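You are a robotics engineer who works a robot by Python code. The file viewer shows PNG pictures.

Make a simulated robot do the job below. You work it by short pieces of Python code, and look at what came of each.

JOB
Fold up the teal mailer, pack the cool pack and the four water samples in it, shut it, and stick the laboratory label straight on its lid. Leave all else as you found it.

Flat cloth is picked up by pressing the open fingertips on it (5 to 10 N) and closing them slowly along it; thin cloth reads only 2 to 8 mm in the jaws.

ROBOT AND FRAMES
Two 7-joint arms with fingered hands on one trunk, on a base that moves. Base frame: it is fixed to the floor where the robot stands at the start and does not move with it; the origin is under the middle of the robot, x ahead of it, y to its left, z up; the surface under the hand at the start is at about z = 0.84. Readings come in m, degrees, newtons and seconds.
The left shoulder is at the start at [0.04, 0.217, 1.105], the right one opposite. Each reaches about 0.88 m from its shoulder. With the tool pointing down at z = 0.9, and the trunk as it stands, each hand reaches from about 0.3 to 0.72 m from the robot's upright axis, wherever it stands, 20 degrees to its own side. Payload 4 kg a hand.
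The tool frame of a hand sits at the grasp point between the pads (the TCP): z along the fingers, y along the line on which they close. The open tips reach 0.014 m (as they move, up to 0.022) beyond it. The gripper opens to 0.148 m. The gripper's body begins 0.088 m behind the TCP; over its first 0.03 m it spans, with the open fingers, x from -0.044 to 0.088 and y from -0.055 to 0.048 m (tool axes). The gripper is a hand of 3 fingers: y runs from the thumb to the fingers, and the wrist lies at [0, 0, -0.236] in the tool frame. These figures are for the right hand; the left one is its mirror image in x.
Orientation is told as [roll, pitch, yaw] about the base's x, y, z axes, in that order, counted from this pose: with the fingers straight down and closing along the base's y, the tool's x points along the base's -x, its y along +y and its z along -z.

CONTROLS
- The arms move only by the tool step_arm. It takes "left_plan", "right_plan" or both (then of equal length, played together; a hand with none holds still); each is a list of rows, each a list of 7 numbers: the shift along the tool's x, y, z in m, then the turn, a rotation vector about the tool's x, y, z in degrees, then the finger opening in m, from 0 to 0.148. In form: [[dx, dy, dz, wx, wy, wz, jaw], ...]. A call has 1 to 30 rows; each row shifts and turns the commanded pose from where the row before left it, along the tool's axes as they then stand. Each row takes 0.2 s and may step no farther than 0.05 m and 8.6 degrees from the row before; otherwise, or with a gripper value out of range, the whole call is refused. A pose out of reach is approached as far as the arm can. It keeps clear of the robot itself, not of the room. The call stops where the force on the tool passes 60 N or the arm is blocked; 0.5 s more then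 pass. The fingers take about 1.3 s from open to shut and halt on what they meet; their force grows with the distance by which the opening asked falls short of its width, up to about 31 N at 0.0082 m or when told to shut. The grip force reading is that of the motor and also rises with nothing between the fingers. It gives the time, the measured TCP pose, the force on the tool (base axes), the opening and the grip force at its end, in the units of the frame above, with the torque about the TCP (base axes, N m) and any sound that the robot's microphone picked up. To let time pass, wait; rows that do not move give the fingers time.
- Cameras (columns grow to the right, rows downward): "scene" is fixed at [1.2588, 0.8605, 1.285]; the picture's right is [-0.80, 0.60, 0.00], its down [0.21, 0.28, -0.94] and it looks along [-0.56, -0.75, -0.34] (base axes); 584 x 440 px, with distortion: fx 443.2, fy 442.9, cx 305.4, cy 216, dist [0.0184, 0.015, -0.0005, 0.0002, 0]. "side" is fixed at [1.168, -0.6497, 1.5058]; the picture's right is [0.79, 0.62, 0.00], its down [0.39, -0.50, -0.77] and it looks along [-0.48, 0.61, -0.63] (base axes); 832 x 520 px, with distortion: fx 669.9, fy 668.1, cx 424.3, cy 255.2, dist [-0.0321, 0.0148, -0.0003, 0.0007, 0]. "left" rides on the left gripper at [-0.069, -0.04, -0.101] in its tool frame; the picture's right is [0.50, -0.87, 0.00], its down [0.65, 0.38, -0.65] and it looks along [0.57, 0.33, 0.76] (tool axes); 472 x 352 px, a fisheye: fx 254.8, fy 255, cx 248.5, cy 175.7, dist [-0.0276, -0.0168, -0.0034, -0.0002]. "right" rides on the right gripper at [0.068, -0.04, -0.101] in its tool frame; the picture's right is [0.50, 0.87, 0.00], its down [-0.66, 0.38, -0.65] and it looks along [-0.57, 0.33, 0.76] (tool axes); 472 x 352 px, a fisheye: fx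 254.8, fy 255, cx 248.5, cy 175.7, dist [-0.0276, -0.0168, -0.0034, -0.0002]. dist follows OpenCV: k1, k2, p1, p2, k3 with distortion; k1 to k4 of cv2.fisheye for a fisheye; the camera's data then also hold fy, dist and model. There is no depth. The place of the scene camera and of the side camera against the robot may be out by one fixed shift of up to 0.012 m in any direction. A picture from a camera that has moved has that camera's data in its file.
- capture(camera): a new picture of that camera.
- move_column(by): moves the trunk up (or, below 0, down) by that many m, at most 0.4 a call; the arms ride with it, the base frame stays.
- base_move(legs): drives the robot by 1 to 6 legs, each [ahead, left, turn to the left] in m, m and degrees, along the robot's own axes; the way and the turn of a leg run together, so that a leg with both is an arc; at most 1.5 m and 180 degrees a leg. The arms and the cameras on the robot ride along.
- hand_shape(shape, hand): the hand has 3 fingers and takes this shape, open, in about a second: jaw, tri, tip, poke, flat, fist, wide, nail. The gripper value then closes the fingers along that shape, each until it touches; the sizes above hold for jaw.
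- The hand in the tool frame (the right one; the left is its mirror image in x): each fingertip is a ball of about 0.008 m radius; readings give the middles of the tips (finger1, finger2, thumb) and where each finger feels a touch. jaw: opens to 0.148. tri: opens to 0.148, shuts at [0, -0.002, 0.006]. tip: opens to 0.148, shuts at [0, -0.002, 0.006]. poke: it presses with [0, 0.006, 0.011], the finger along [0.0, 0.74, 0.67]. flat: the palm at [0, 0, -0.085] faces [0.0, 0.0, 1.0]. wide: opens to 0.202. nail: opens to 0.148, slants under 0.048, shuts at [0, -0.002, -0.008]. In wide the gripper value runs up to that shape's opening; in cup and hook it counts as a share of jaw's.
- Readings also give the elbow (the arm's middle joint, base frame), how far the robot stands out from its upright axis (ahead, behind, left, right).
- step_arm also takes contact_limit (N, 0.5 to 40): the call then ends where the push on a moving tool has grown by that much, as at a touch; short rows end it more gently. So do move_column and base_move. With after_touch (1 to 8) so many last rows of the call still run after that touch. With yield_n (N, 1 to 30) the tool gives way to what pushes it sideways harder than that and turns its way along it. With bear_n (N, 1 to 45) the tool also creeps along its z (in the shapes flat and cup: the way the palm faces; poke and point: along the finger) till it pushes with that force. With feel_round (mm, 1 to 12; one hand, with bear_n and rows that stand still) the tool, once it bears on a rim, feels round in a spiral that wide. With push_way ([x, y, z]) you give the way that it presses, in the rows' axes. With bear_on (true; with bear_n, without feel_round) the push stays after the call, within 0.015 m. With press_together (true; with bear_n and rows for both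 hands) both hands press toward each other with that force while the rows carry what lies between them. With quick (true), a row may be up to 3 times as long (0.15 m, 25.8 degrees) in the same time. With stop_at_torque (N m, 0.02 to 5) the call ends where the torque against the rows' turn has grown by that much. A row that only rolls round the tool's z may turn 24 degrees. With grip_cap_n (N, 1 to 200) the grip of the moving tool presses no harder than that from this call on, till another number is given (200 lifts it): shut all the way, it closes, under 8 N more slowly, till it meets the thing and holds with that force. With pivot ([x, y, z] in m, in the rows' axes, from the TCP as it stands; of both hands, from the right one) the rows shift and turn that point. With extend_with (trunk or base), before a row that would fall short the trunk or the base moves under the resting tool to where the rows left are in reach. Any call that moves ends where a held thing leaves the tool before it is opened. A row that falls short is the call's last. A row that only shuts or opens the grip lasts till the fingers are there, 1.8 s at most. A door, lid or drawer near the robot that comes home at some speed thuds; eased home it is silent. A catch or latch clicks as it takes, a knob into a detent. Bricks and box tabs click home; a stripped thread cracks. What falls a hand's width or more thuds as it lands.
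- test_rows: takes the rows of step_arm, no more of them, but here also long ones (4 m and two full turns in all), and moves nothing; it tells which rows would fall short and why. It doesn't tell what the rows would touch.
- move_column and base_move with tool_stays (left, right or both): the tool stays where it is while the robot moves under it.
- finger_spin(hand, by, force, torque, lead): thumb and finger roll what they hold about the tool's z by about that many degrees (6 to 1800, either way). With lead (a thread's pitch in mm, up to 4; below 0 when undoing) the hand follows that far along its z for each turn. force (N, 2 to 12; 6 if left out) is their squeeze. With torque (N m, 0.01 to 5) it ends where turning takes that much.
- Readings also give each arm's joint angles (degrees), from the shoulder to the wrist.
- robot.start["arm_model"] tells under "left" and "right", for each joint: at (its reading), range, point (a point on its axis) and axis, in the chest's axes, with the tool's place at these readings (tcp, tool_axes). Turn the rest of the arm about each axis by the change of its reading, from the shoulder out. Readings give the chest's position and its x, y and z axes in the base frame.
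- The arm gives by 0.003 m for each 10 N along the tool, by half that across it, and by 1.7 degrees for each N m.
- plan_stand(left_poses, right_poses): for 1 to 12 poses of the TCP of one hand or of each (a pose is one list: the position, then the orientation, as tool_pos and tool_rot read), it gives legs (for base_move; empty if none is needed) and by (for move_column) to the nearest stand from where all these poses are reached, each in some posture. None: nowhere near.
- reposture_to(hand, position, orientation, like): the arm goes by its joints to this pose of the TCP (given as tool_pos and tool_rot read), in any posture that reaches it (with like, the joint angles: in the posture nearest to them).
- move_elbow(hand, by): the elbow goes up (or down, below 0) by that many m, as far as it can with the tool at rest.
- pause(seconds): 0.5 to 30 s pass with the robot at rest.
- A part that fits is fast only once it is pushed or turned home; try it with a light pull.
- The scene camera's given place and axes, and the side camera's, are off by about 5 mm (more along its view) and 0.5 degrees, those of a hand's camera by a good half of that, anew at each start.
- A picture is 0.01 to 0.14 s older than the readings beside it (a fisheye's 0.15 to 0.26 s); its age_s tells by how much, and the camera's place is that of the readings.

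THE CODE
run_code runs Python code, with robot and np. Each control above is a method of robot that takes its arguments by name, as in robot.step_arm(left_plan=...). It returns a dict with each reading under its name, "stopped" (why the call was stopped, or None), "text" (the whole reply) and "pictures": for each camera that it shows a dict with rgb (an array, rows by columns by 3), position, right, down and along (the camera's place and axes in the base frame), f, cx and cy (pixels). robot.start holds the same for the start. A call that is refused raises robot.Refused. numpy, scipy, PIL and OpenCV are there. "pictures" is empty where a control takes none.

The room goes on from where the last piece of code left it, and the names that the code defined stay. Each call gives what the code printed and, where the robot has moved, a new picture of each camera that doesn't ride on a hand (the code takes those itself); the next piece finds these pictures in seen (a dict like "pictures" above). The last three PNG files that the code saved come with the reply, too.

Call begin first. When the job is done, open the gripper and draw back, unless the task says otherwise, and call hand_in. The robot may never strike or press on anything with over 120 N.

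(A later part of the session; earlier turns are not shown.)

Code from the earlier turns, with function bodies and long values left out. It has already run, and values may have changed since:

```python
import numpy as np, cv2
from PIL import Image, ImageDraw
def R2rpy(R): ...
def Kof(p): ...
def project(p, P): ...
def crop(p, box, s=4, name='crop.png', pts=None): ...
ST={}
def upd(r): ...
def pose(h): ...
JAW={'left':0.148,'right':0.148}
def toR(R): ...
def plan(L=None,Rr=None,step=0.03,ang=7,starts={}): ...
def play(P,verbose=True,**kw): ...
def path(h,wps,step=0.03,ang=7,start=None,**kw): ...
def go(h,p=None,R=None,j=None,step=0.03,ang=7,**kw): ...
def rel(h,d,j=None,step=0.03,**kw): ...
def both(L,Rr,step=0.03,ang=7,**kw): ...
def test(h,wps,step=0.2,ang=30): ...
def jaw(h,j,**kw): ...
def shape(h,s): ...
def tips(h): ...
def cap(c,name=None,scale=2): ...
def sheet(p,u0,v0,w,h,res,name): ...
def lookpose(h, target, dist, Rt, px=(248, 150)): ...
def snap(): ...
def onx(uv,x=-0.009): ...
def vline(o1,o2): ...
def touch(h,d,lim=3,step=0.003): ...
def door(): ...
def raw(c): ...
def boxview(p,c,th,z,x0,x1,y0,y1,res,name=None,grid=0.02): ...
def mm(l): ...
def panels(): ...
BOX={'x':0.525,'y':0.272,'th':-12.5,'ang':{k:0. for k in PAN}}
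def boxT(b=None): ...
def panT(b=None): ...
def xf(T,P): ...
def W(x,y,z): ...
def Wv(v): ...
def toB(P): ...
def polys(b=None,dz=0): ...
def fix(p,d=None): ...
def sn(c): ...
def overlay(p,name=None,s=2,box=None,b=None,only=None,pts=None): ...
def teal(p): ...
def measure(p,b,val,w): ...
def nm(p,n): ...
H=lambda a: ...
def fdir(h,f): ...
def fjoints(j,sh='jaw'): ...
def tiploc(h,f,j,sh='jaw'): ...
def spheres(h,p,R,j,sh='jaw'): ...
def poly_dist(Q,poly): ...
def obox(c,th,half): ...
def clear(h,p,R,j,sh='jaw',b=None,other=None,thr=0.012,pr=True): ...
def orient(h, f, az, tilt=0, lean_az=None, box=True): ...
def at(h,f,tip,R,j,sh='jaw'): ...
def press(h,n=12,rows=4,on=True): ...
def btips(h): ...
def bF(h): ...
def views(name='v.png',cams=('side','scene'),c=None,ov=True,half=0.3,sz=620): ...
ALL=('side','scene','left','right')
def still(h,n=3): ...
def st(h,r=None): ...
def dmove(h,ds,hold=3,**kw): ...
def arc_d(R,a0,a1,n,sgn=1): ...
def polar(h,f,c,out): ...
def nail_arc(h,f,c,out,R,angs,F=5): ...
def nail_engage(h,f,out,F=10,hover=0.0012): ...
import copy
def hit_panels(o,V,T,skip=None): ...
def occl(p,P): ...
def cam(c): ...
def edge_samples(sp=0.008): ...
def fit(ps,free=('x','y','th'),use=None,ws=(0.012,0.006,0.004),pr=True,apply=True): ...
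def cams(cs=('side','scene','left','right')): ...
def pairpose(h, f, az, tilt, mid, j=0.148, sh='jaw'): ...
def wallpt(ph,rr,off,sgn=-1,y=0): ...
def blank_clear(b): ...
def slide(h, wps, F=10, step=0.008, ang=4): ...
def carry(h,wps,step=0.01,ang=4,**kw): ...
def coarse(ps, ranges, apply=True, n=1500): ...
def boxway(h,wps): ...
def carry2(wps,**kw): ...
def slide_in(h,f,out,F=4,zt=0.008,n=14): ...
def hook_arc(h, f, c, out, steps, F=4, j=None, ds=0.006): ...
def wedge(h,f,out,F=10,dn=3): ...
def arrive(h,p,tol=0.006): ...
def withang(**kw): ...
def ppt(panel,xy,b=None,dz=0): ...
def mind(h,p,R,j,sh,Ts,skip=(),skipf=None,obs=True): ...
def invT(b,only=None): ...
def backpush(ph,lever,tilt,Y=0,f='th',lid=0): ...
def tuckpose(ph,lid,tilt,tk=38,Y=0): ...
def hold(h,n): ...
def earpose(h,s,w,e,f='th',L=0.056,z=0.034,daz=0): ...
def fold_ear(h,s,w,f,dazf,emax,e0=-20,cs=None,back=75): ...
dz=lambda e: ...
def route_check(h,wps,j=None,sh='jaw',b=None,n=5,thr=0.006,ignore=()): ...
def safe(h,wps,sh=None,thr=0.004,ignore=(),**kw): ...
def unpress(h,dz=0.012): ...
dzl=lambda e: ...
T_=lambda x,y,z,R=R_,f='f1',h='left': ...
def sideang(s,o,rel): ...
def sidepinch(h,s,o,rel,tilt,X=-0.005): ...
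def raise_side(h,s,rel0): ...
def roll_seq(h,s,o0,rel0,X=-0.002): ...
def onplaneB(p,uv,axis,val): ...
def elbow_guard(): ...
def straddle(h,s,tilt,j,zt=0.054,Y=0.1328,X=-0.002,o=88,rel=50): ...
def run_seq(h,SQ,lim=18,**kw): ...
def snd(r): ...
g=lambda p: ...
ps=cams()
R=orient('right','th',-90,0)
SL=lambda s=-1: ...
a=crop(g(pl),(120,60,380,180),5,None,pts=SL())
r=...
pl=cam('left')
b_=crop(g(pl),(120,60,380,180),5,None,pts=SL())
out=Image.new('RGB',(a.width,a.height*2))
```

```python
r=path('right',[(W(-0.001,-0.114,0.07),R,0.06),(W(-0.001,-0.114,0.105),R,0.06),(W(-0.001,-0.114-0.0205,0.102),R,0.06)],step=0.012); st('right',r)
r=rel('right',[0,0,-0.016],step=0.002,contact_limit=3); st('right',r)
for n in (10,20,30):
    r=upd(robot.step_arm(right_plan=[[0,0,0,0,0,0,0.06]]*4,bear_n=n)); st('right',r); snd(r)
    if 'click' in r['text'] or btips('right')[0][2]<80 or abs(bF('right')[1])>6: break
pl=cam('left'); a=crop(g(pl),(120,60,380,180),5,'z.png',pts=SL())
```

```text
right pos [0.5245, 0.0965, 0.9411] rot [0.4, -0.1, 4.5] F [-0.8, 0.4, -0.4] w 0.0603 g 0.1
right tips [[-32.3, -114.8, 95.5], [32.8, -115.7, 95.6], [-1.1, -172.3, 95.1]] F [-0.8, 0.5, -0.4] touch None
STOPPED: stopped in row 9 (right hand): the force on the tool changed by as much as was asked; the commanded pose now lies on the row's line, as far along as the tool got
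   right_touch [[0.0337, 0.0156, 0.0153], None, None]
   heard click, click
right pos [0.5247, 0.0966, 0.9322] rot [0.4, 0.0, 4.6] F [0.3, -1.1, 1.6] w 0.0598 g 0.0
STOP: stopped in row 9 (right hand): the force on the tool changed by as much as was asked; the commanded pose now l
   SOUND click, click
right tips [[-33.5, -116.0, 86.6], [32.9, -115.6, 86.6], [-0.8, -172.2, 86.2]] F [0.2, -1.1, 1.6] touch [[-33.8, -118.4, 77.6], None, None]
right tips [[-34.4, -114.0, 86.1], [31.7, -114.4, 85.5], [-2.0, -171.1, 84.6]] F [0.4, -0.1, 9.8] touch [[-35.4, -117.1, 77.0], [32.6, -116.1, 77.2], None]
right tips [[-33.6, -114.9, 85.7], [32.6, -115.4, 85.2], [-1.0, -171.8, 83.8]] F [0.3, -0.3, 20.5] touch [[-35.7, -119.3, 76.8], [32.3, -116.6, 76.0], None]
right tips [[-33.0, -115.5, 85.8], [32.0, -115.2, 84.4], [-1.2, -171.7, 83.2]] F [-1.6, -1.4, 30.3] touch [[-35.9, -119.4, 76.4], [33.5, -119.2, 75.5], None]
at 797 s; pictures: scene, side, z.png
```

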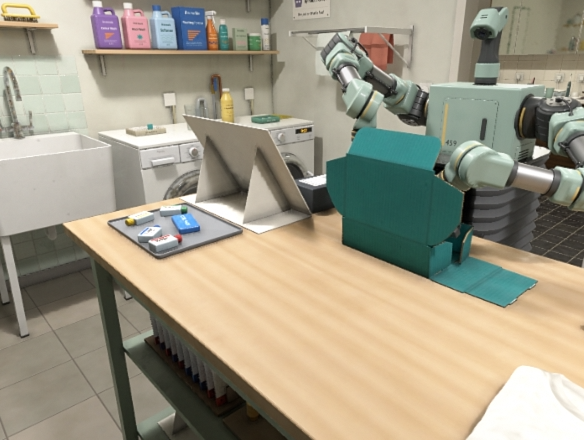

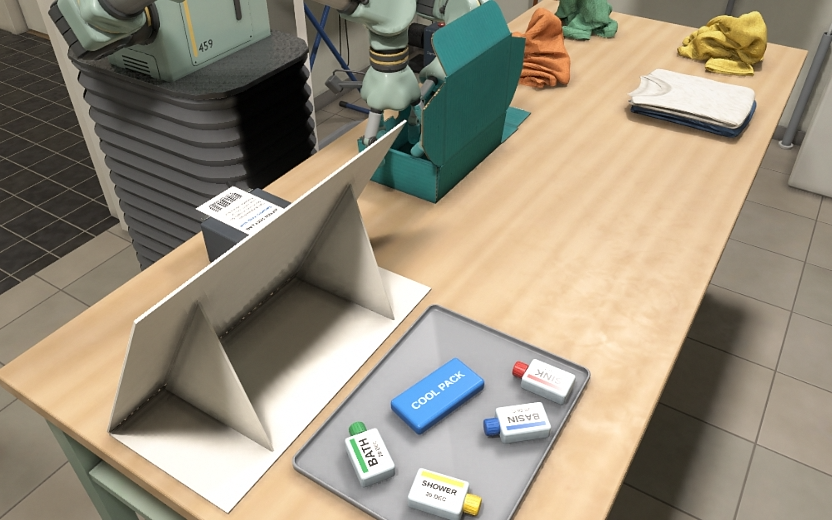

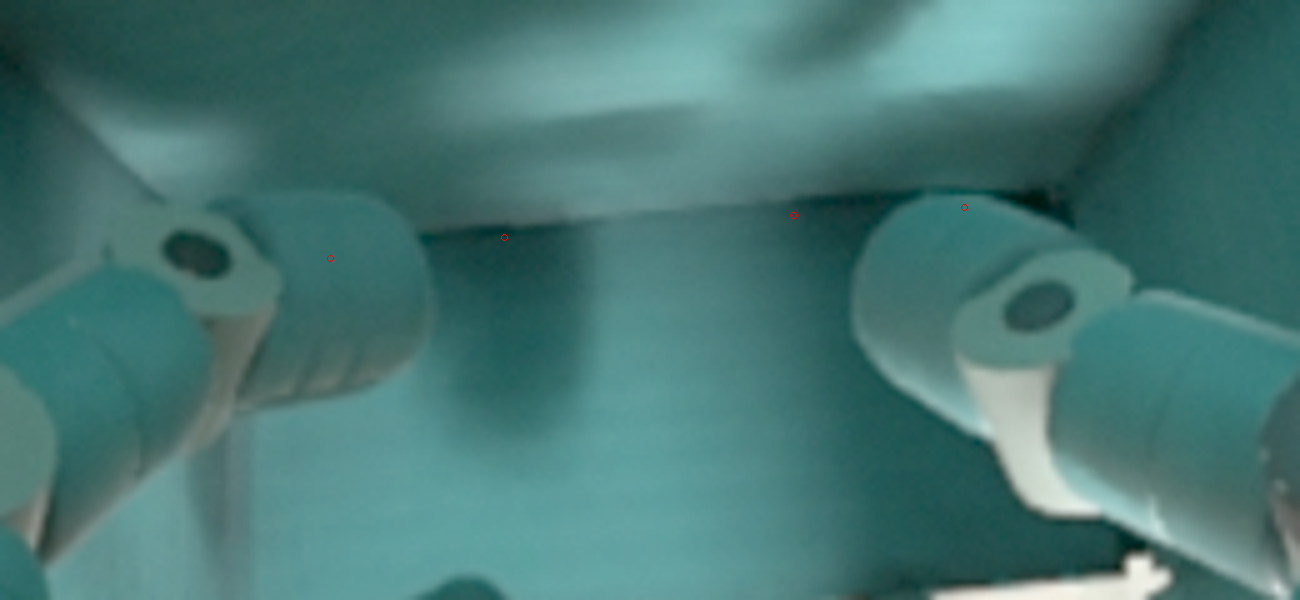

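```python
BOX['ang'].update(spR=90,inR=90,sideR=90)
unpress('right',0.02)
pl0,Rl0=pose('left')
RL=orient('left','th',90,0)
safe('left',[(pl0+[0,0,0.05],Rl0,0.05),(W(-0.02,0.05,0.17),orient('left','f2',-97,15,90),0.05),(W(-0.02,0.15,0.17),orient('left','th',60,0),0.05)],ignore=())
print(door())
safe('right',[(W(-0.001,-0.1135,0.105),R,0.06),(W(-0.001,-0.1135,0.04),R,0.06)],thr=0.002)
r=jaw('right',0.0,grip_cap_n=15); st('right',r)
fit(cams(('side','scene','left')),('x','y','th','front','back','lid','feL','beL'))
```

```text
route front:13(f1p) feL:8(cam) beL:10(cam)
0.135
  route base:22(f1d) front:16(f1p) back:21(f2p) lid:20(f2p) tuck:12(wrist) feR:15(f1d) beR:15(f2d) sideR:18(thd) spR:12(f1d) inR:12(f2d)
   right_touch [None, [-0.0023, 0.0008, 0.0054], [-0.0004, -0.0111, 0.0057]]
right pos [0.5215, 0.1182, 0.8793] rot [0.1, -0.1, 4.6] F [-1.1, -0.3, 0.0] w 0.0121 g 15.1
right tips [[-9.3, -108.3, 36.2], [3.7, -108.6, 34.9], [-2.4, -129.8, 34.1]] F [-1.1, -0.2, 0.0] touch [None, [0.8, -111.7, 34.5], [-1.1, -123.6, 34.2]]
fit {'x': (0.5115, 0.0002), 'y': (0.2293, 0.0002), 'th': (5.8, 0.1), 'front': (84.7, 0.5), 'back': (85.3, 0.4), 'lid': (4.6, 0.7), 'feL': (93.6, 8.1), 'beL': (90.0, 30.0)} n [101, 137, 49] med 0.38
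at 805 s; pictures: scene, side
```

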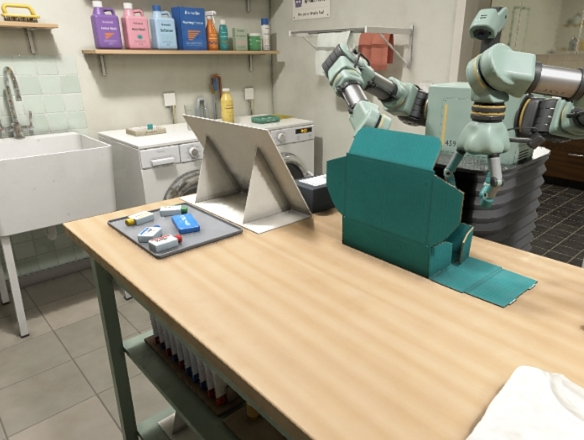

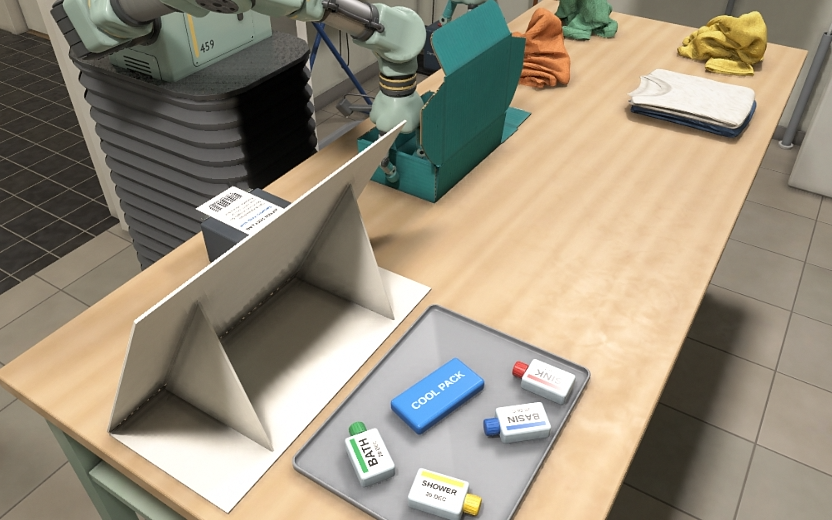

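```python
b=copy.deepcopy(BOX); b.update(x=0.505,y=0.152,th=7); print(blank_clear(b))
r=carry('right',[(0.505,0.152,7.0)],contact_limit=15); st('right',r); print(ST['right_elbow'])
fit(cams(),('x','y','th','front','back','lid'))
views('v.png',ALL,half=0.3)
```

```text
xmin 0.399
   right_touch [None, None, [-0.0003, -0.0105, 0.0051]]
right pos [0.5178, 0.0406, 0.8797] rot [0.0, 0.1, 6.2] F [0.8, -0.2, -0.1] w 0.0121 g 15.0
right tips [[-7.5, -107.9, 36.4], [3.1, -108.2, 35.7], [-1.6, -127.7, 35.6]] F [0.8, -0.3, -0.1] touch [None, None, [-0.7, -122.6, 35.2]]
[0.4076, -0.1867, 1.2518]
fit {'x': (0.505, 0.0002), 'y': (0.1516, 0.0001), 'th': (6.8, 0.1), 'front': (85.8, 0.4), 'back': (84.3, 0.4), 'lid': (6.2, 0.6)} n [128, 181, 50, 61] med 0.47
at 809 s; pictures: scene, side, v.png
```

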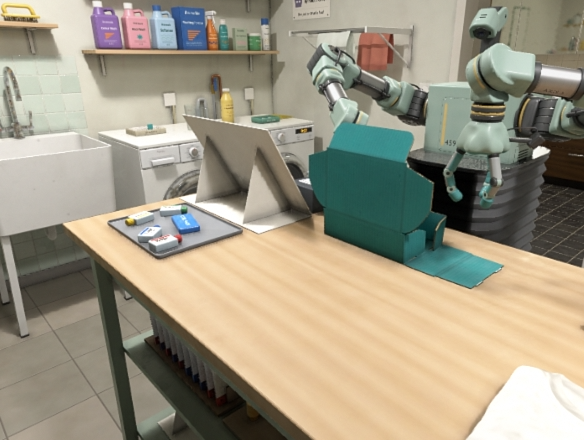

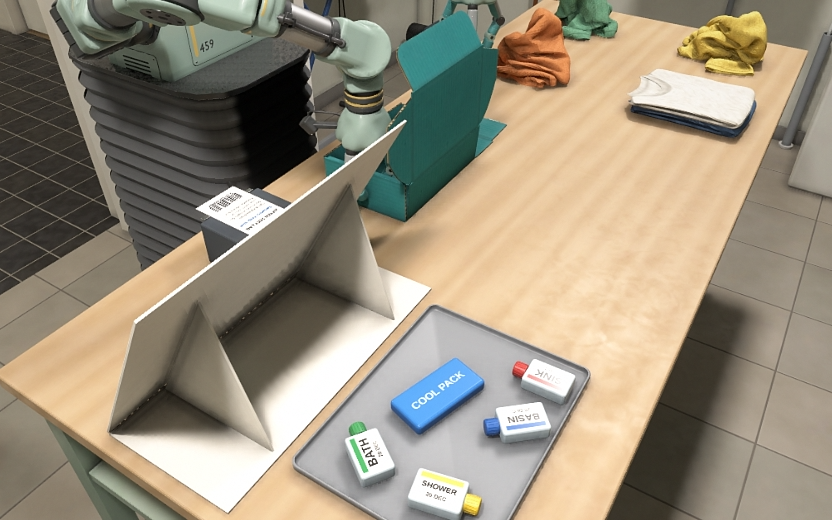

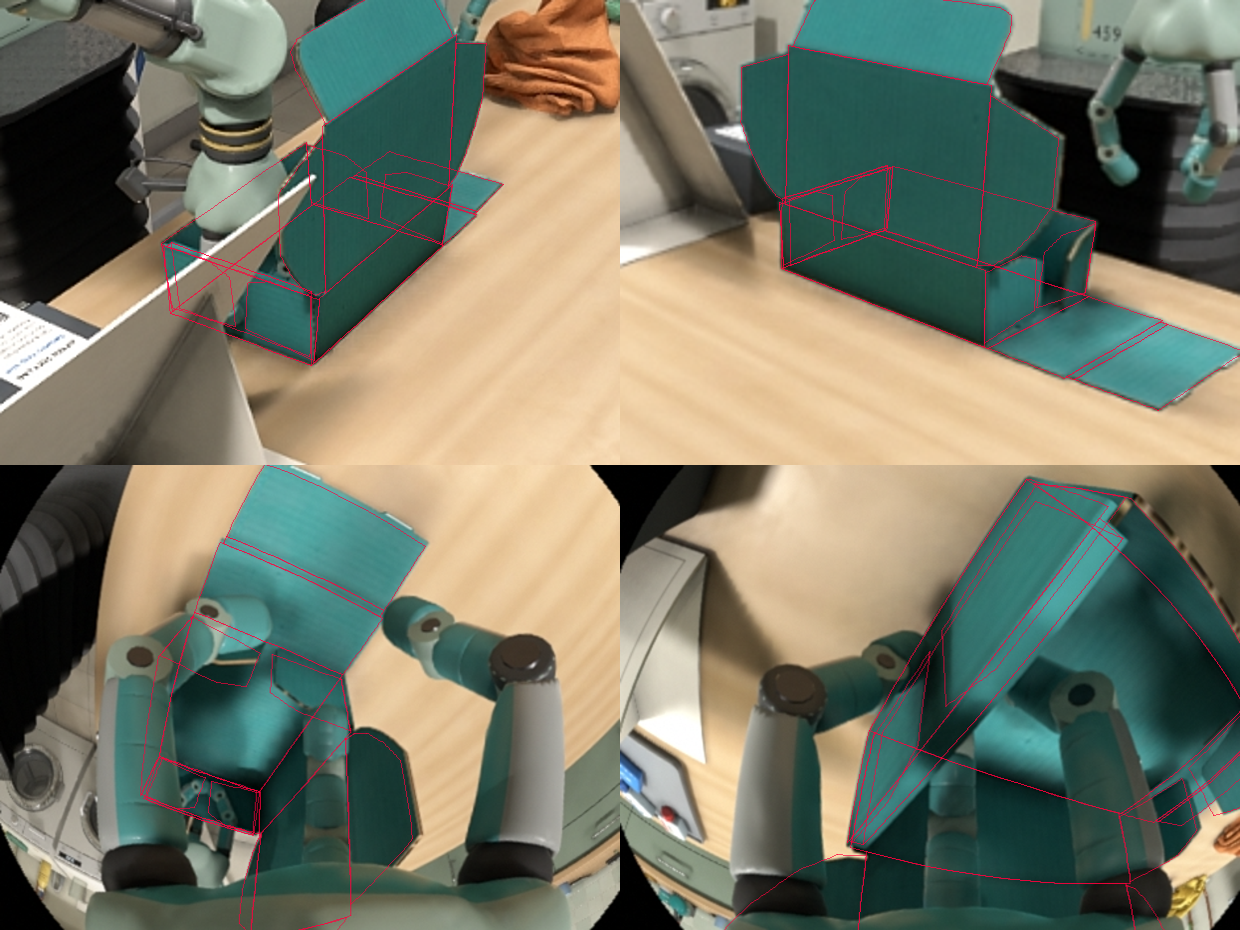

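```python
ps=cams()
pl=ps[2]; sc=ps[1]
ims=[]
for a_ in (60,70):
    b=withang(feL=a_)
    ims.append(overlay(pl,None,3,(60,60,300,240),b=b,only=['feL','beL','front']))
    u,v=project(sc,W(-0.04,0.13,0.04))[0]
    ims.append(overlay(sc,None,9,(int(u-40),int(v-30),int(u+40),int(v+30)),b=b,only=['feL','beL']))
out=Image.new('RGB',(1440,1080))
for i,im in enumerate(ims): out.paste(im,(720*(i%2),540*(i//2)))
out.save('z.png')
```

```text
at 809 s; pictures: z.png
```

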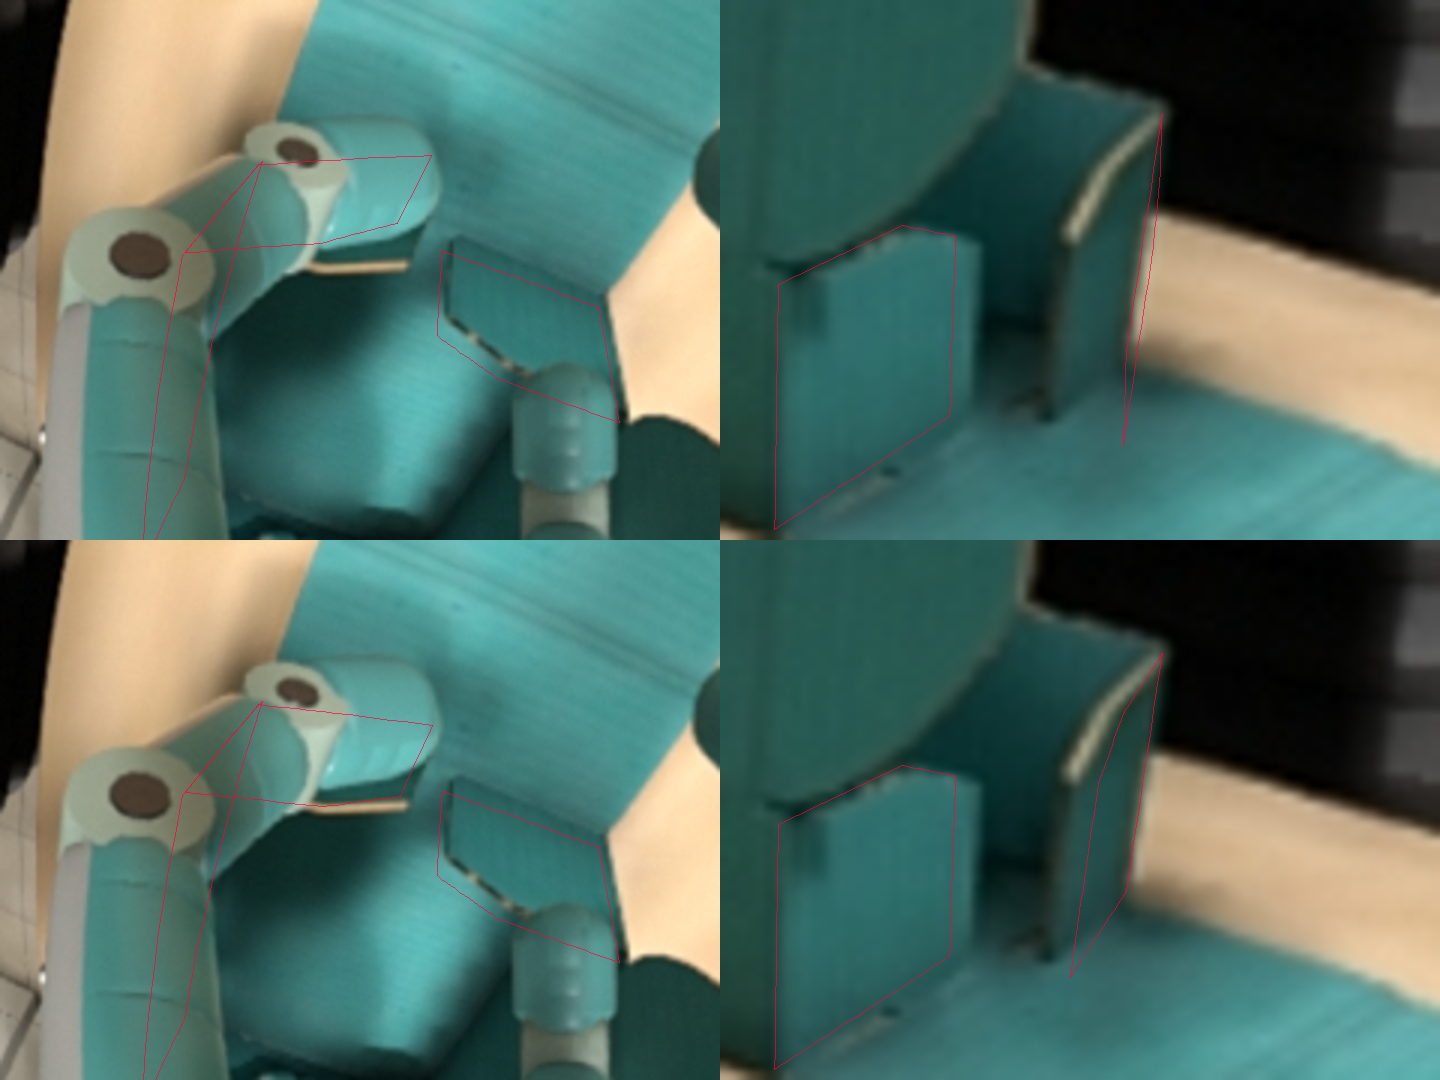

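```python
BOX['ang'].update(feL=74,beL=87)
jaw('right',0.06)
RH=orient('right','th',-15)
clear('right',W(-0.014,-0.04,0.021),RH,0.06)
safe('right',[(W(-0.001,-0.1135,0.11),None,0.06),(W(-0.02,-0.06,0.11),orient('right','th',-50),0.06),(W(-0.018,-0.04,0.09),RH,0.06),(W(-0.014,-0.04,0.024),RH,0.06)],thr=0.002,ignore=('inR','spR','sideR','feR','beR'))
hold('right',25); st('right')
for e in (55,75,100,120):
    try:
        x=earpose('left',1,'front',e); print(e,np.round(toB(x[0])*1000),R2rpy(x[1]).round(),x[2:] )
    except Exception as ex: print(ex)
```

```text
right pos [0.5178, 0.0406, 0.8799] rot [0.0, 0.1, 6.2] F [-0.2, 0.3, 0.6] w 0.0585 g 0.1
  clear base:3(f1d) tuck:7(wrist) table:6(f1d)
  route base:6(f1d) front:14(f1p) lid:20(f2p) tuck:-3(wrist) feR:16(f1d) beR:16(f2d) sideR:16(thd) spR:12(f2d) inR:12(f2d) table:9(f1d)
Traceback (most recent call last):
  File "code104", line 5, in <module>
    safe('right',[(W(-0.001,-0.1135,0.11),None,0.06),(W(-0.02,-0.06,0.11),orient('right','th',-50),0.06),(W(-0.018,-0.04,0.09),RH,0.06),(W(-0.014,-0.04,0.024),RH,0.06)],thr=0.002,ignore=('inR','spR','sideR','feR','beR'))
    ~~~~^^^^^^^^^^^^^^^^^^^^^^^^^^^^^^^^^^^^^^^^^^^^^^^^^^^^^^^^^^^^^^^^^^^^^^^^^^^^^^^^^^^^^^^^^^^^^^^^^^^^^^^^^^^^^^^^^^^^^^^^^^^^^^^^^^^^^^^^^^^^^^^^^^^^^^^^^^^^^^^^^^^^^^^^^^^^^^^^^^^^^^^^^^^^^^^^^^^^^^^^^^^^^^^^^^^^
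  File "code66", line 4, in safe
    route_check(h,wps,sh=sh or ST[h+'_shape'],thr=thr,ignore=ignore); r=path(h,wps,verbose=False,**kw)
    ~~~~~~~~~~~^^^^^^^^^^^^^^^^^^^^^^^^^^^^^^^^^^^^^^^^^^^^^^^^^^^^^
  File "code64", line 13, in route_check
    if bad: raise RuntimeError('route too tight: %s'%bad)
            ^^^^^^^^^^^^^^^^^^^^^^^^^^^^^^^^^^^^^^^^^^^^^
RuntimeError: route too tight: ['tuck']
at 810 s; pictures: scene, side
```

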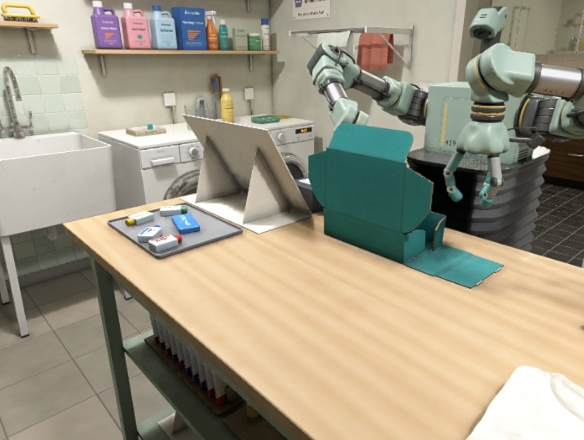

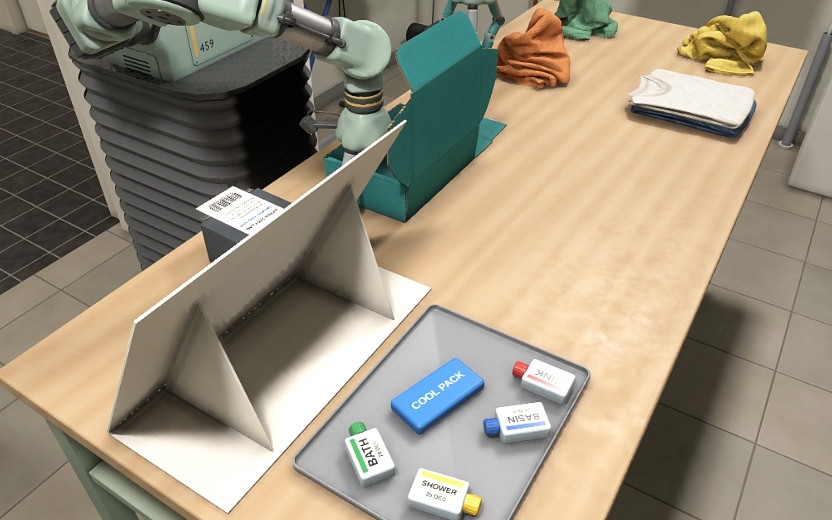

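```python
RH=orient('right','th',-15,2.5,180)
safe('right',[(W(-0.008,-0.1135,0.07),orient('right','th',-90,3,180),0.06),(W(-0.012,-0.1135,0.11),orient('right','th',-90,4,180),0.06),(W(-0.02,-0.06,0.11),orient('right','th',-50,4,180),0.06),(W(-0.018,-0.04,0.09),RH,0.06),(W(-0.014,-0.04,0.025),RH,0.06)],thr=0.002,ignore=('inR','spR','sideR','feR','beR'))
hold('right',25); st('right')
for w in ('front','f','fe'):
  for e in (55,120):
    try:
        x=earpose('left',1,w,e); print(w,e,np.round(toB(x[0])*1000),R2rpy(x[1]).round(),x[2:] )
    except Exception as ex: print(w,repr(ex))
import dis
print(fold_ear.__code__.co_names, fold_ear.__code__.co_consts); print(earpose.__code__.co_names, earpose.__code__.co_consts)
```

```text
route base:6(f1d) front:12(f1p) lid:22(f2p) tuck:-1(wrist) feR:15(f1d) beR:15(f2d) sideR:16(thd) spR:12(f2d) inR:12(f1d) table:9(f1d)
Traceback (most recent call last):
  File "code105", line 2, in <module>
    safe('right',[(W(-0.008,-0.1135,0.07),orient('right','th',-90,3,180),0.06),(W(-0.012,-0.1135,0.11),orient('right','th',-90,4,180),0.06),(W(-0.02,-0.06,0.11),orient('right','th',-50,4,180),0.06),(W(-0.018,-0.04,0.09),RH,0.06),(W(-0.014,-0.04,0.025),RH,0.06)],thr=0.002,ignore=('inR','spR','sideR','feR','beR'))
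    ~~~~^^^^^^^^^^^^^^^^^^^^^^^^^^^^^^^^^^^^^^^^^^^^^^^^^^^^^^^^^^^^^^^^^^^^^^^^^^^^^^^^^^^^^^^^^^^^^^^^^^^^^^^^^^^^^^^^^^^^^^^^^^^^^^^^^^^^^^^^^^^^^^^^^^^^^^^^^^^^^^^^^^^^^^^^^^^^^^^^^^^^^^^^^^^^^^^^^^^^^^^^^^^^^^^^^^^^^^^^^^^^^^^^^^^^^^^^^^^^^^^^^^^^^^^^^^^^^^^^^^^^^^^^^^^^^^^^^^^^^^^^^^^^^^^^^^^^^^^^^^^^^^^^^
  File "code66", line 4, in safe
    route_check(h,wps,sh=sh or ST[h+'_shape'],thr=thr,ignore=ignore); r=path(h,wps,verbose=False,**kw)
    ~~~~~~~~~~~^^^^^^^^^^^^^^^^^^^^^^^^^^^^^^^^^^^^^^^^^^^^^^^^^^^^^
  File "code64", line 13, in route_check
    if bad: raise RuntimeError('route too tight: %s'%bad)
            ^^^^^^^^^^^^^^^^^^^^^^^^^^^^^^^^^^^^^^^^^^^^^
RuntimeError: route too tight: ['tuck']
at 810 s; pictures: none, as the robot has not moved
```

```python
wps=[(W(-0.008,-0.1135,0.07),orient('right','th',-90,3,180),0.06),(W(-0.012,-0.1135,0.11),orient('right','th',-90,4,180),0.06),(W(-0.02,-0.06,0.11),orient('right','th',-50,4,180),0.06),(W(-0.018,-0.04,0.09),RH,0.06),(W(-0.014,-0.04,0.025),RH,0.06)]
print([round(clear('right',*w,pr=False)['tuck'][0]*1000) for w in wps])
safe('right',wps,thr=0.002,ignore=('tuck',))
hold('right',25); st('right')
for w in ('front','f','fe'):
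  for e in (55,120):
    try:
        x=earpose('left',1,w,e); print(w,e,np.round(toB(x[0])*1000),R2rpy(x[1]).round(),x[2:] )
    except Exception as ex: print(w,repr(ex))
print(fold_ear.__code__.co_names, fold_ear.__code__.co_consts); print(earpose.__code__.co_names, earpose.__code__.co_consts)
```

```text
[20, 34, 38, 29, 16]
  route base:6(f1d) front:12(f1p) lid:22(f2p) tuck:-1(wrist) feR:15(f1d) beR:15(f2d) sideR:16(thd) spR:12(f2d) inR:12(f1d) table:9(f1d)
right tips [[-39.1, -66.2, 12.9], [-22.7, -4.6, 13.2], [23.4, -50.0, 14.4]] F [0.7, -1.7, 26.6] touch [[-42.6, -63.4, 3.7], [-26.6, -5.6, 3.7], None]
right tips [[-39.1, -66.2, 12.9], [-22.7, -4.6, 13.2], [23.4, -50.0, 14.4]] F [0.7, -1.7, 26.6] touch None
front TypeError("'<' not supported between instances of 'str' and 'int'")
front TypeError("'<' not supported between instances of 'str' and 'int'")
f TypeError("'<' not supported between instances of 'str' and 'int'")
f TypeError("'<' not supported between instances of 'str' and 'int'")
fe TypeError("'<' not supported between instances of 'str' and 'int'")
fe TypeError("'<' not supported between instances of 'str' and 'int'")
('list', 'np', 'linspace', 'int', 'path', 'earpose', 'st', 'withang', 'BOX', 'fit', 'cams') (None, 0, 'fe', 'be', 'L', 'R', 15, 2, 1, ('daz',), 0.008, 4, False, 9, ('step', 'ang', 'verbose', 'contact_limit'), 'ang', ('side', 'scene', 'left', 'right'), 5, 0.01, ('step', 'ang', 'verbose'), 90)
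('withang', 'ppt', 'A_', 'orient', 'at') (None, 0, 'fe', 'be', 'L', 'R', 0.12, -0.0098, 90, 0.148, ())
at 817 s; pictures: scene, side
```

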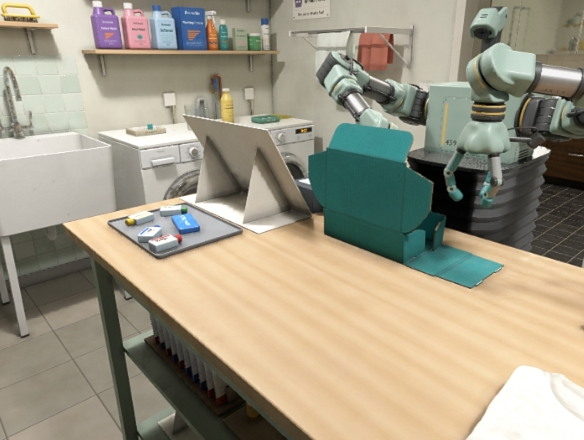

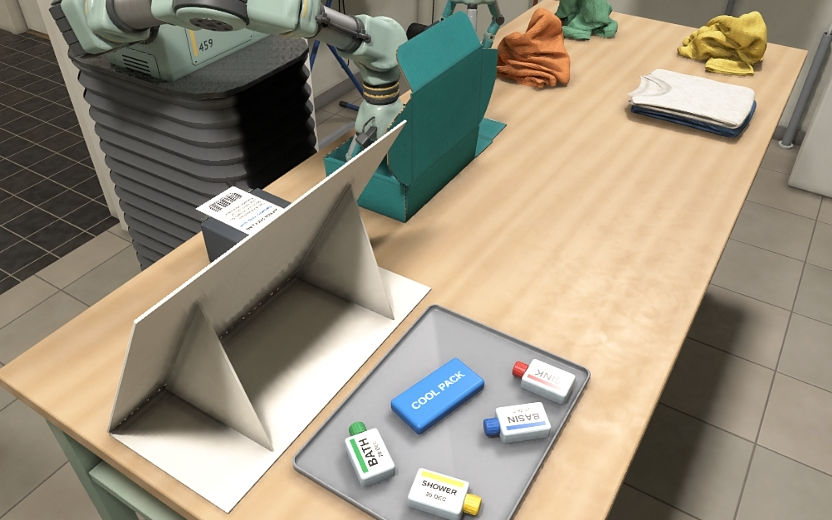

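```python
for f in ('th','f2'):
  for e in (50,75,100,122):
    x=earpose('left',1,-1,e,f); print(f,e,len(x),np.round(toB(x[0])*1000),R2rpy(x[1]).round(),x[2] if len(x)>2 and not isinstance(x[2],dict) else '')
    clear('left',x[0],x[1],0.148,b=withang(feL=max(e,74)))
print(pose('left')[0],ST['left_tool_rot'])
```

```text
th 50 3 [[-45. 246.  44.]] [0. 0. 7.] 
  clear 
th 75 3 [[-30. 226.  45.]] [0. 0. 7.] 
  clear feL:-1(thm)
th 100 3 [[-25. 202.  46.]] [0. 0. 7.] 
  clear feL:-1(thd)
th 122 3 [[-29. 181.  45.]] [0. 0. 7.] 
  clear feL:-0(thd)
f2 50 3 [[-45. 246.  44.]] [  0.   0. 127.] 
  clear 
f2 75 3 [[-30. 226.  45.]] [  0.   0. 127.] 
  clear feL:-1(f2m)
f2 100 3 [[-25. 202.  46.]] [  0.   0. 127.] 
  clear feL:-1(f2d)
f2 122 3 [[-29. 181.  45.]] [  0.   0. 127.] 
  clear feL:-0(f2d)
[0.4814 0.3781 1.0091] [0.3, 0.2, 154.6]
at 817 s; pictures: none, as the robot has not moved
```

```python
x=earpose('left',1,-1,50,'f2')
safe('left',[(x[0]+[0,0,0.11],x[1],0.148),(x[0],x[1],0.148)])
r=path('left',[earpose('left',1,-1,e,'f2')[:2] for e in (65,80,95,110,123)],step=0.008,ang=4,verbose=False,contact_limit=9); st('left',r)
r=path('left',[earpose('left',1,-1,e,'f2')[:2] for e in (105,85,65,50)],step=0.012,ang=4,verbose=False); st('left',r)
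BOX['ang']['feL']=88
fit(cams(),('x','y','th','front','feL','beL'))
views('v.png',('scene','left'),c=W(0,0.12,0.04),half=0.15,sz=700); print(door())
```

```text
route feL:21(f2m)
left tips [[-101.2, 221.3, 41.4], [-30.9, 98.7, 39.2], [41.3, 220.8, 41.4]] F [-0.4, 0.9, -0.5] touch [None, [-34.7, 92.6, 35.0], None]
left tips [[-115.2, 287.0, 36.8], [-43.7, 162.9, 37.3], [27.2, 287.0, 35.6]] F [0.1, 0.7, 0.9] touch None
fit {'x': (0.5055, 0.0001), 'y': (0.151, 0.0002), 'th': (7.1, 0.1), 'front': (85.5, 0.4), 'feL': (88.0, 30.0), 'beL': (87.0, 30.0)} n [131, 173, 37, 1] med 0.36
0.126
at 825 s; pictures: scene, side, v.png
```

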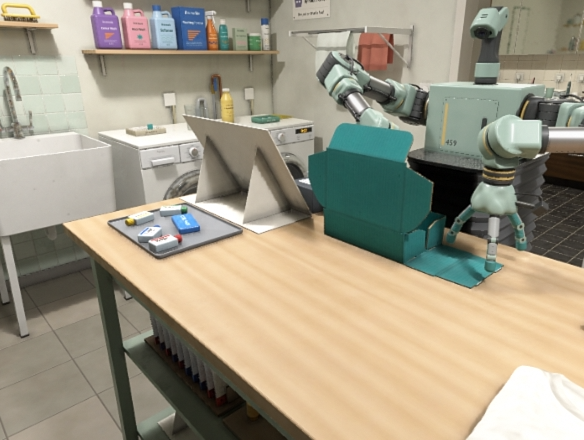

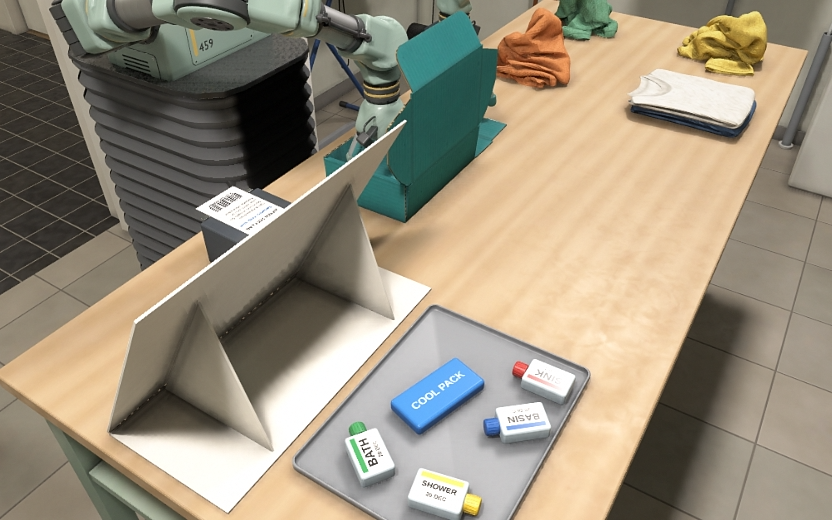

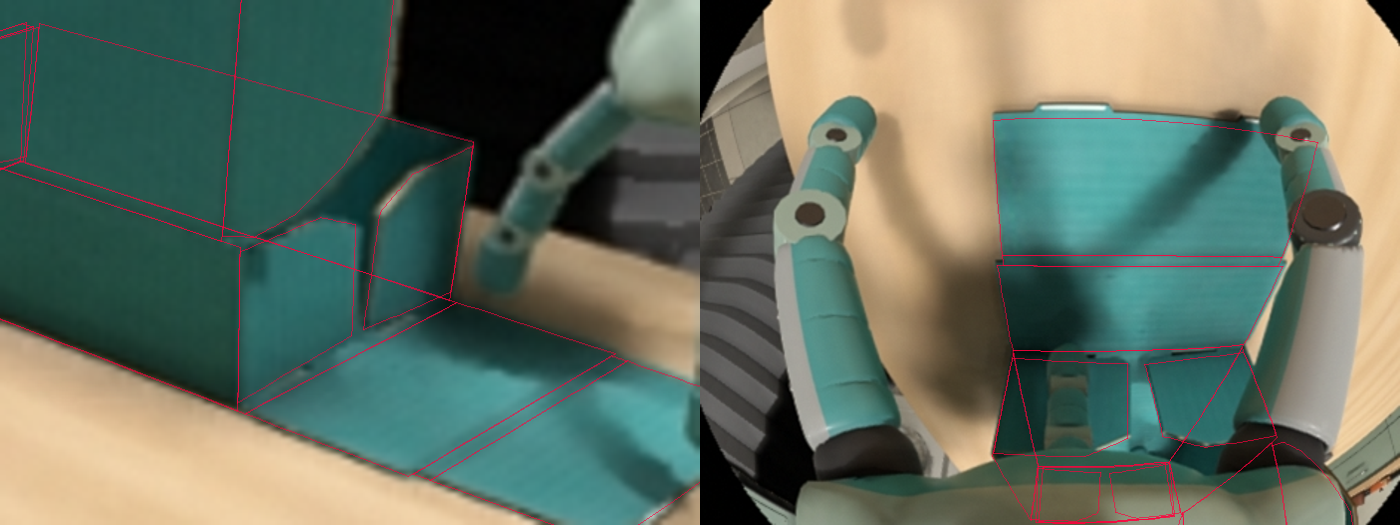

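```python
h='left'; s=1
rel(h,Wv([0,0.03,0.06]),step=0.02,verbose=False)
shape(h,'nail'); jaw(h,0.04,grip_cap_n=12)
R=orient(h,'th',s*90,5.5)
pt=at(h,'th',W(0,s*0.288,0.014),R,0.04,'nail')
test(h,[(pt+[0,0,0.06],R),(pt,R)])
safe(h,[(pt+[0,0,0.06],R,0.04),(pt+[0,0,0.004],R,0.04)],ignore=('table','inL')); st(h); print(door(),ST['left_elbow'],ST['left_joint angles'])
views('v.png',('scene','left'),c=W(0,0.22,0.02),half=0.15,sz=700)
```

```text
right_touch [[0.0316, 0.023, 0.0151], [-0.0313, 0.0233, 0.017], None]
left pos [0.429, 0.42, 0.9418] rot [0.4, 0.1, 126.9] F [0.2, 0.2, 0.6] w 0.0401 g 0.0
left test: every row is in reach
left fingertips at the last pose, as now bent (base frame): [[0.451, 0.393, 0.859], [0.498, 0.398, 0.858], [0.47, 0.437, 0.854]]
  route inL:10(f1d) table:9(thd)
left tips [[-24.5, 246.6, 22.7], [23.0, 246.1, 21.9], [-0.3, 287.7, 17.4]] F [-0.2, 0.5, 0.2] touch None
0.127 [0.2383, 0.5873, 1.0817] [83.2, 50.4, -83.7, 99.3, -124.2, 105.8, 104.7]
at 833 s; pictures: scene, side, v.png
```

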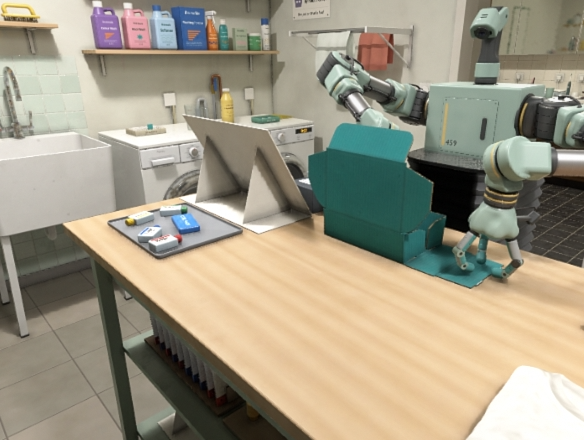

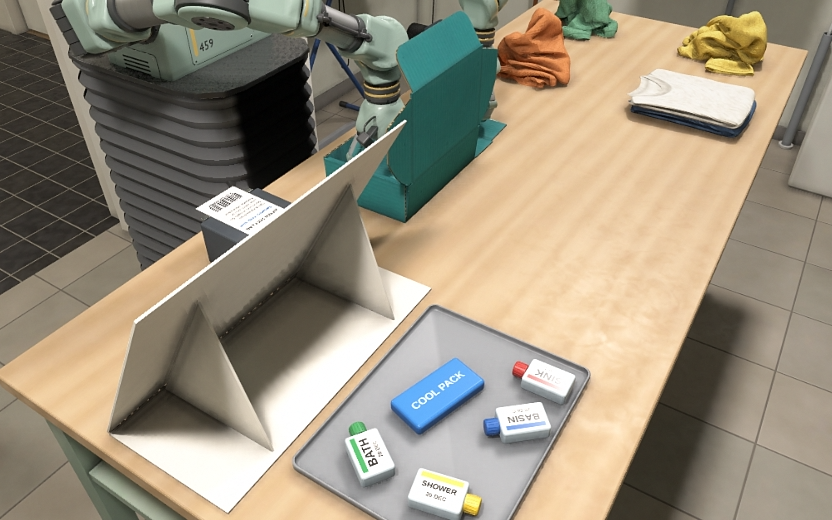

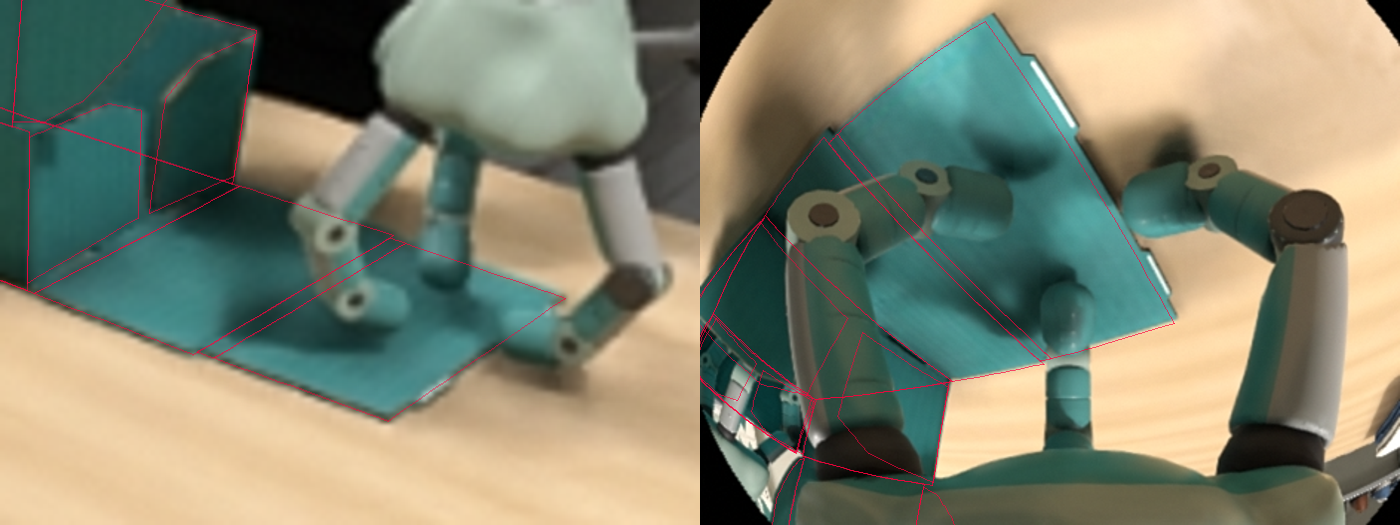

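```python
rel(h,[0,0,-0.004],step=0.004,verbose=False)
wedge(h,'th',[0,s,0],F=7); st(h); st('right')
nail_arc(h,'th',[0,s*0.2,0.0015],[0,s,0],0.075,[0,7,15,24],F=9)
views('v.png',('scene','left'),c=W(0,0.22,0.02),half=0.15,sz=700,ov=False)
```

```text
left tips [[-24.2, 245.8, 13.9], [23.2, 245.3, 13.2], [-0.0, 286.9, 8.8]] F [-0.9, 0.7, 2.7] touch [None, [22.8, 251.3, 4.6], [0.2, 287.5, 0.9]]
left tips [[-24.0, 245.0, 12.4], [23.4, 244.5, 11.7], [0.2, 286.1, 7.3]] F [-0.2, 1.2, 4.0] touch [None, None, [0.3, 286.8, -0.3]]
left tips [[-24.3, 243.4, 12.5], [23.1, 242.9, 11.8], [-0.2, 284.5, 7.4]] F [-0.3, -0.1, 3.3] touch [None, None, [-0.0, 285.6, -0.6]]
left tips [[-24.4, 241.3, 12.8], [23.0, 240.8, 12.1], [-0.3, 282.4, 7.6]] F [0.5, 0.7, 3.7] touch [None, [21.3, 248.0, 2.9], [0.0, 283.0, 1.0]]
left tips [[-24.6, 239.1, 12.0], [24.4, 238.6, 11.6], [-0.5, 280.2, 6.9]] F [-0.5, 1.9, 2.8] touch [None, None, [-0.1, 279.2, 0.3]]
left tips [[-23.8, 239.2, 12.9], [25.0, 238.4, 12.3], [0.5, 281.8, 8.1]] F [0.4, 4.4, 4.1] touch [None, None, [0.5, 278.1, 1.4]]
left tips [[-23.7, 238.7, 13.1], [25.1, 238.1, 12.4], [0.5, 281.4, 8.2]] F [-0.7, 7.5, 2.8] touch [None, None, [-0.1, 277.1, 1.6]]
left tips [[-23.7, 238.7, 13.1], [25.1, 238.1, 12.4], [0.5, 281.4, 8.2]] F [-0.7, 7.5, 2.8] touch None
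right tips [[-39.7, -64.0, 14.1], [-21.9, -0.8, 14.4], [24.5, -47.0, 15.2]] F [3.3, -0.7, 24.3] touch None
left tips [[-22.9, 238.7, 21.9], [26.0, 238.1, 21.1], [1.2, 281.4, 17.0]] F [0.4, 11.2, 0.1] touch [None, None, [-1.2, 275.9, 9.6]]
    polar [ 0.0828 10.8166]
left tips [[-24.6, 236.9, 32.5], [24.2, 236.3, 31.7], [-1.1, 277.3, 28.6]] F [-0.1, 9.5, 2.2] touch [None, None, [-2.5, 272.2, 20.6]]
    polar [ 0.0819 19.2815]
left tips [[-23.6, 232.8, 44.6], [25.2, 232.1, 43.9], [0.1, 273.8, 39.9]] F [-0.4, 8.6, 2.9] touch [None, None, [-2.1, 268.1, 33.5]]
    polar [ 0.0832 27.4803]
at 846 s; pictures: scene, side, v.png
```

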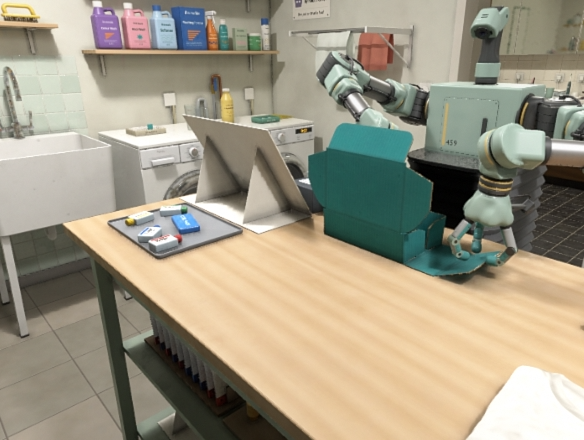

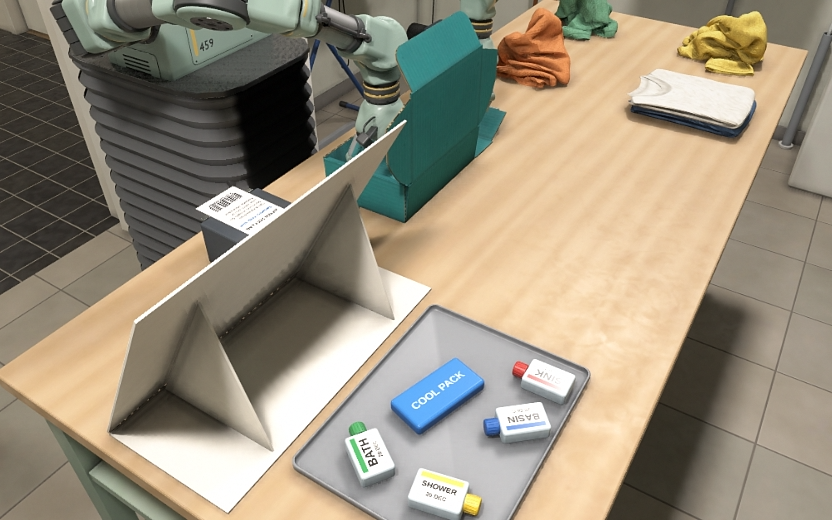

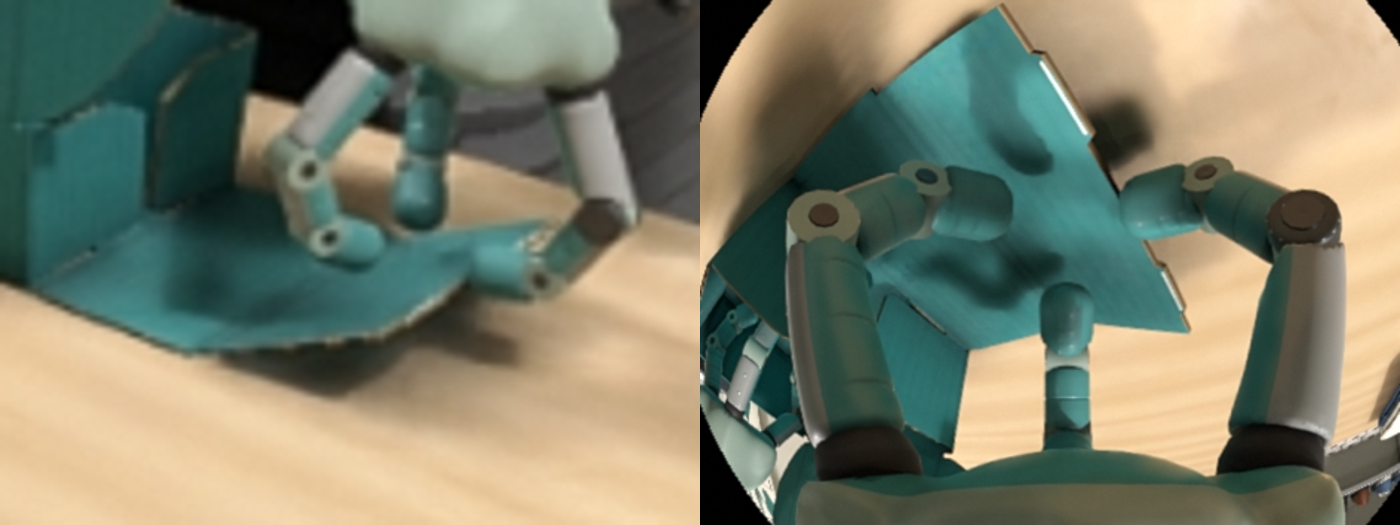

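```python
nail_arc(h,'th',[0,s*0.2,0.0015],[0,s,0],0.075,[24,34,45,57,70,82,92],F=9); st('right'); print(door())
views('v.png',('scene','left'),c=W(0,0.2,0.04),half=0.15,sz=700,ov=False)
```

```text
left tips [[-24.8, 225.0, 57.1], [24.0, 224.3, 56.4], [-0.9, 266.7, 54.0]] F [0.1, 6.9, 2.9] touch [None, None, [-2.9, 261.2, 45.4]]
    polar [ 0.0849 38.2441]
left tips [[-23.2, 215.5, 68.7], [25.6, 214.8, 68.0], [0.8, 257.2, 63.9]] F [-0.0, 7.0, 5.4] touch [None, None, [-1.1, 251.7, 57.8]]
    polar [ 0.0847 47.4914]
left tips [[-23.4, 202.5, 78.4], [25.4, 201.8, 77.7], [0.7, 243.8, 74.5]] F [0.8, 6.5, 6.1] touch [None, None, [-1.3, 236.9, 67.8]]
    polar [ 0.0851 59.0116]
left tips [[-24.3, 184.8, 84.8], [24.5, 184.0, 84.1], [-0.0, 226.1, 81.0]] F [0.2, 3.2, 7.5] touch [None, None, [-1.5, 219.2, 74.3]]
    polar [ 0.0837 71.8434]
left tips [[-25.0, 169.4, 87.3], [23.8, 168.6, 86.6], [-1.6, 209.5, 81.9]] F [-0.0, 1.4, 7.6] touch [None, None, [-1.9, 204.3, 76.2]]
    polar [ 0.081  83.2638]
left tips [[-24.1, 154.9, 84.7], [24.7, 154.2, 84.0], [0.3, 196.7, 79.5]] F [-0.6, 0.1, 7.8] touch [None, None, [-4.5, 191.0, 72.5]]
    polar [ 0.078  92.4202]
right tips [[-40.1, -65.8, 14.1], [-21.9, -2.1, 12.1], [24.3, -48.7, 14.2]] F [1.8, -1.3, 23.2] touch None
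0.137
at 857 s; pictures: scene, side, v.png
```

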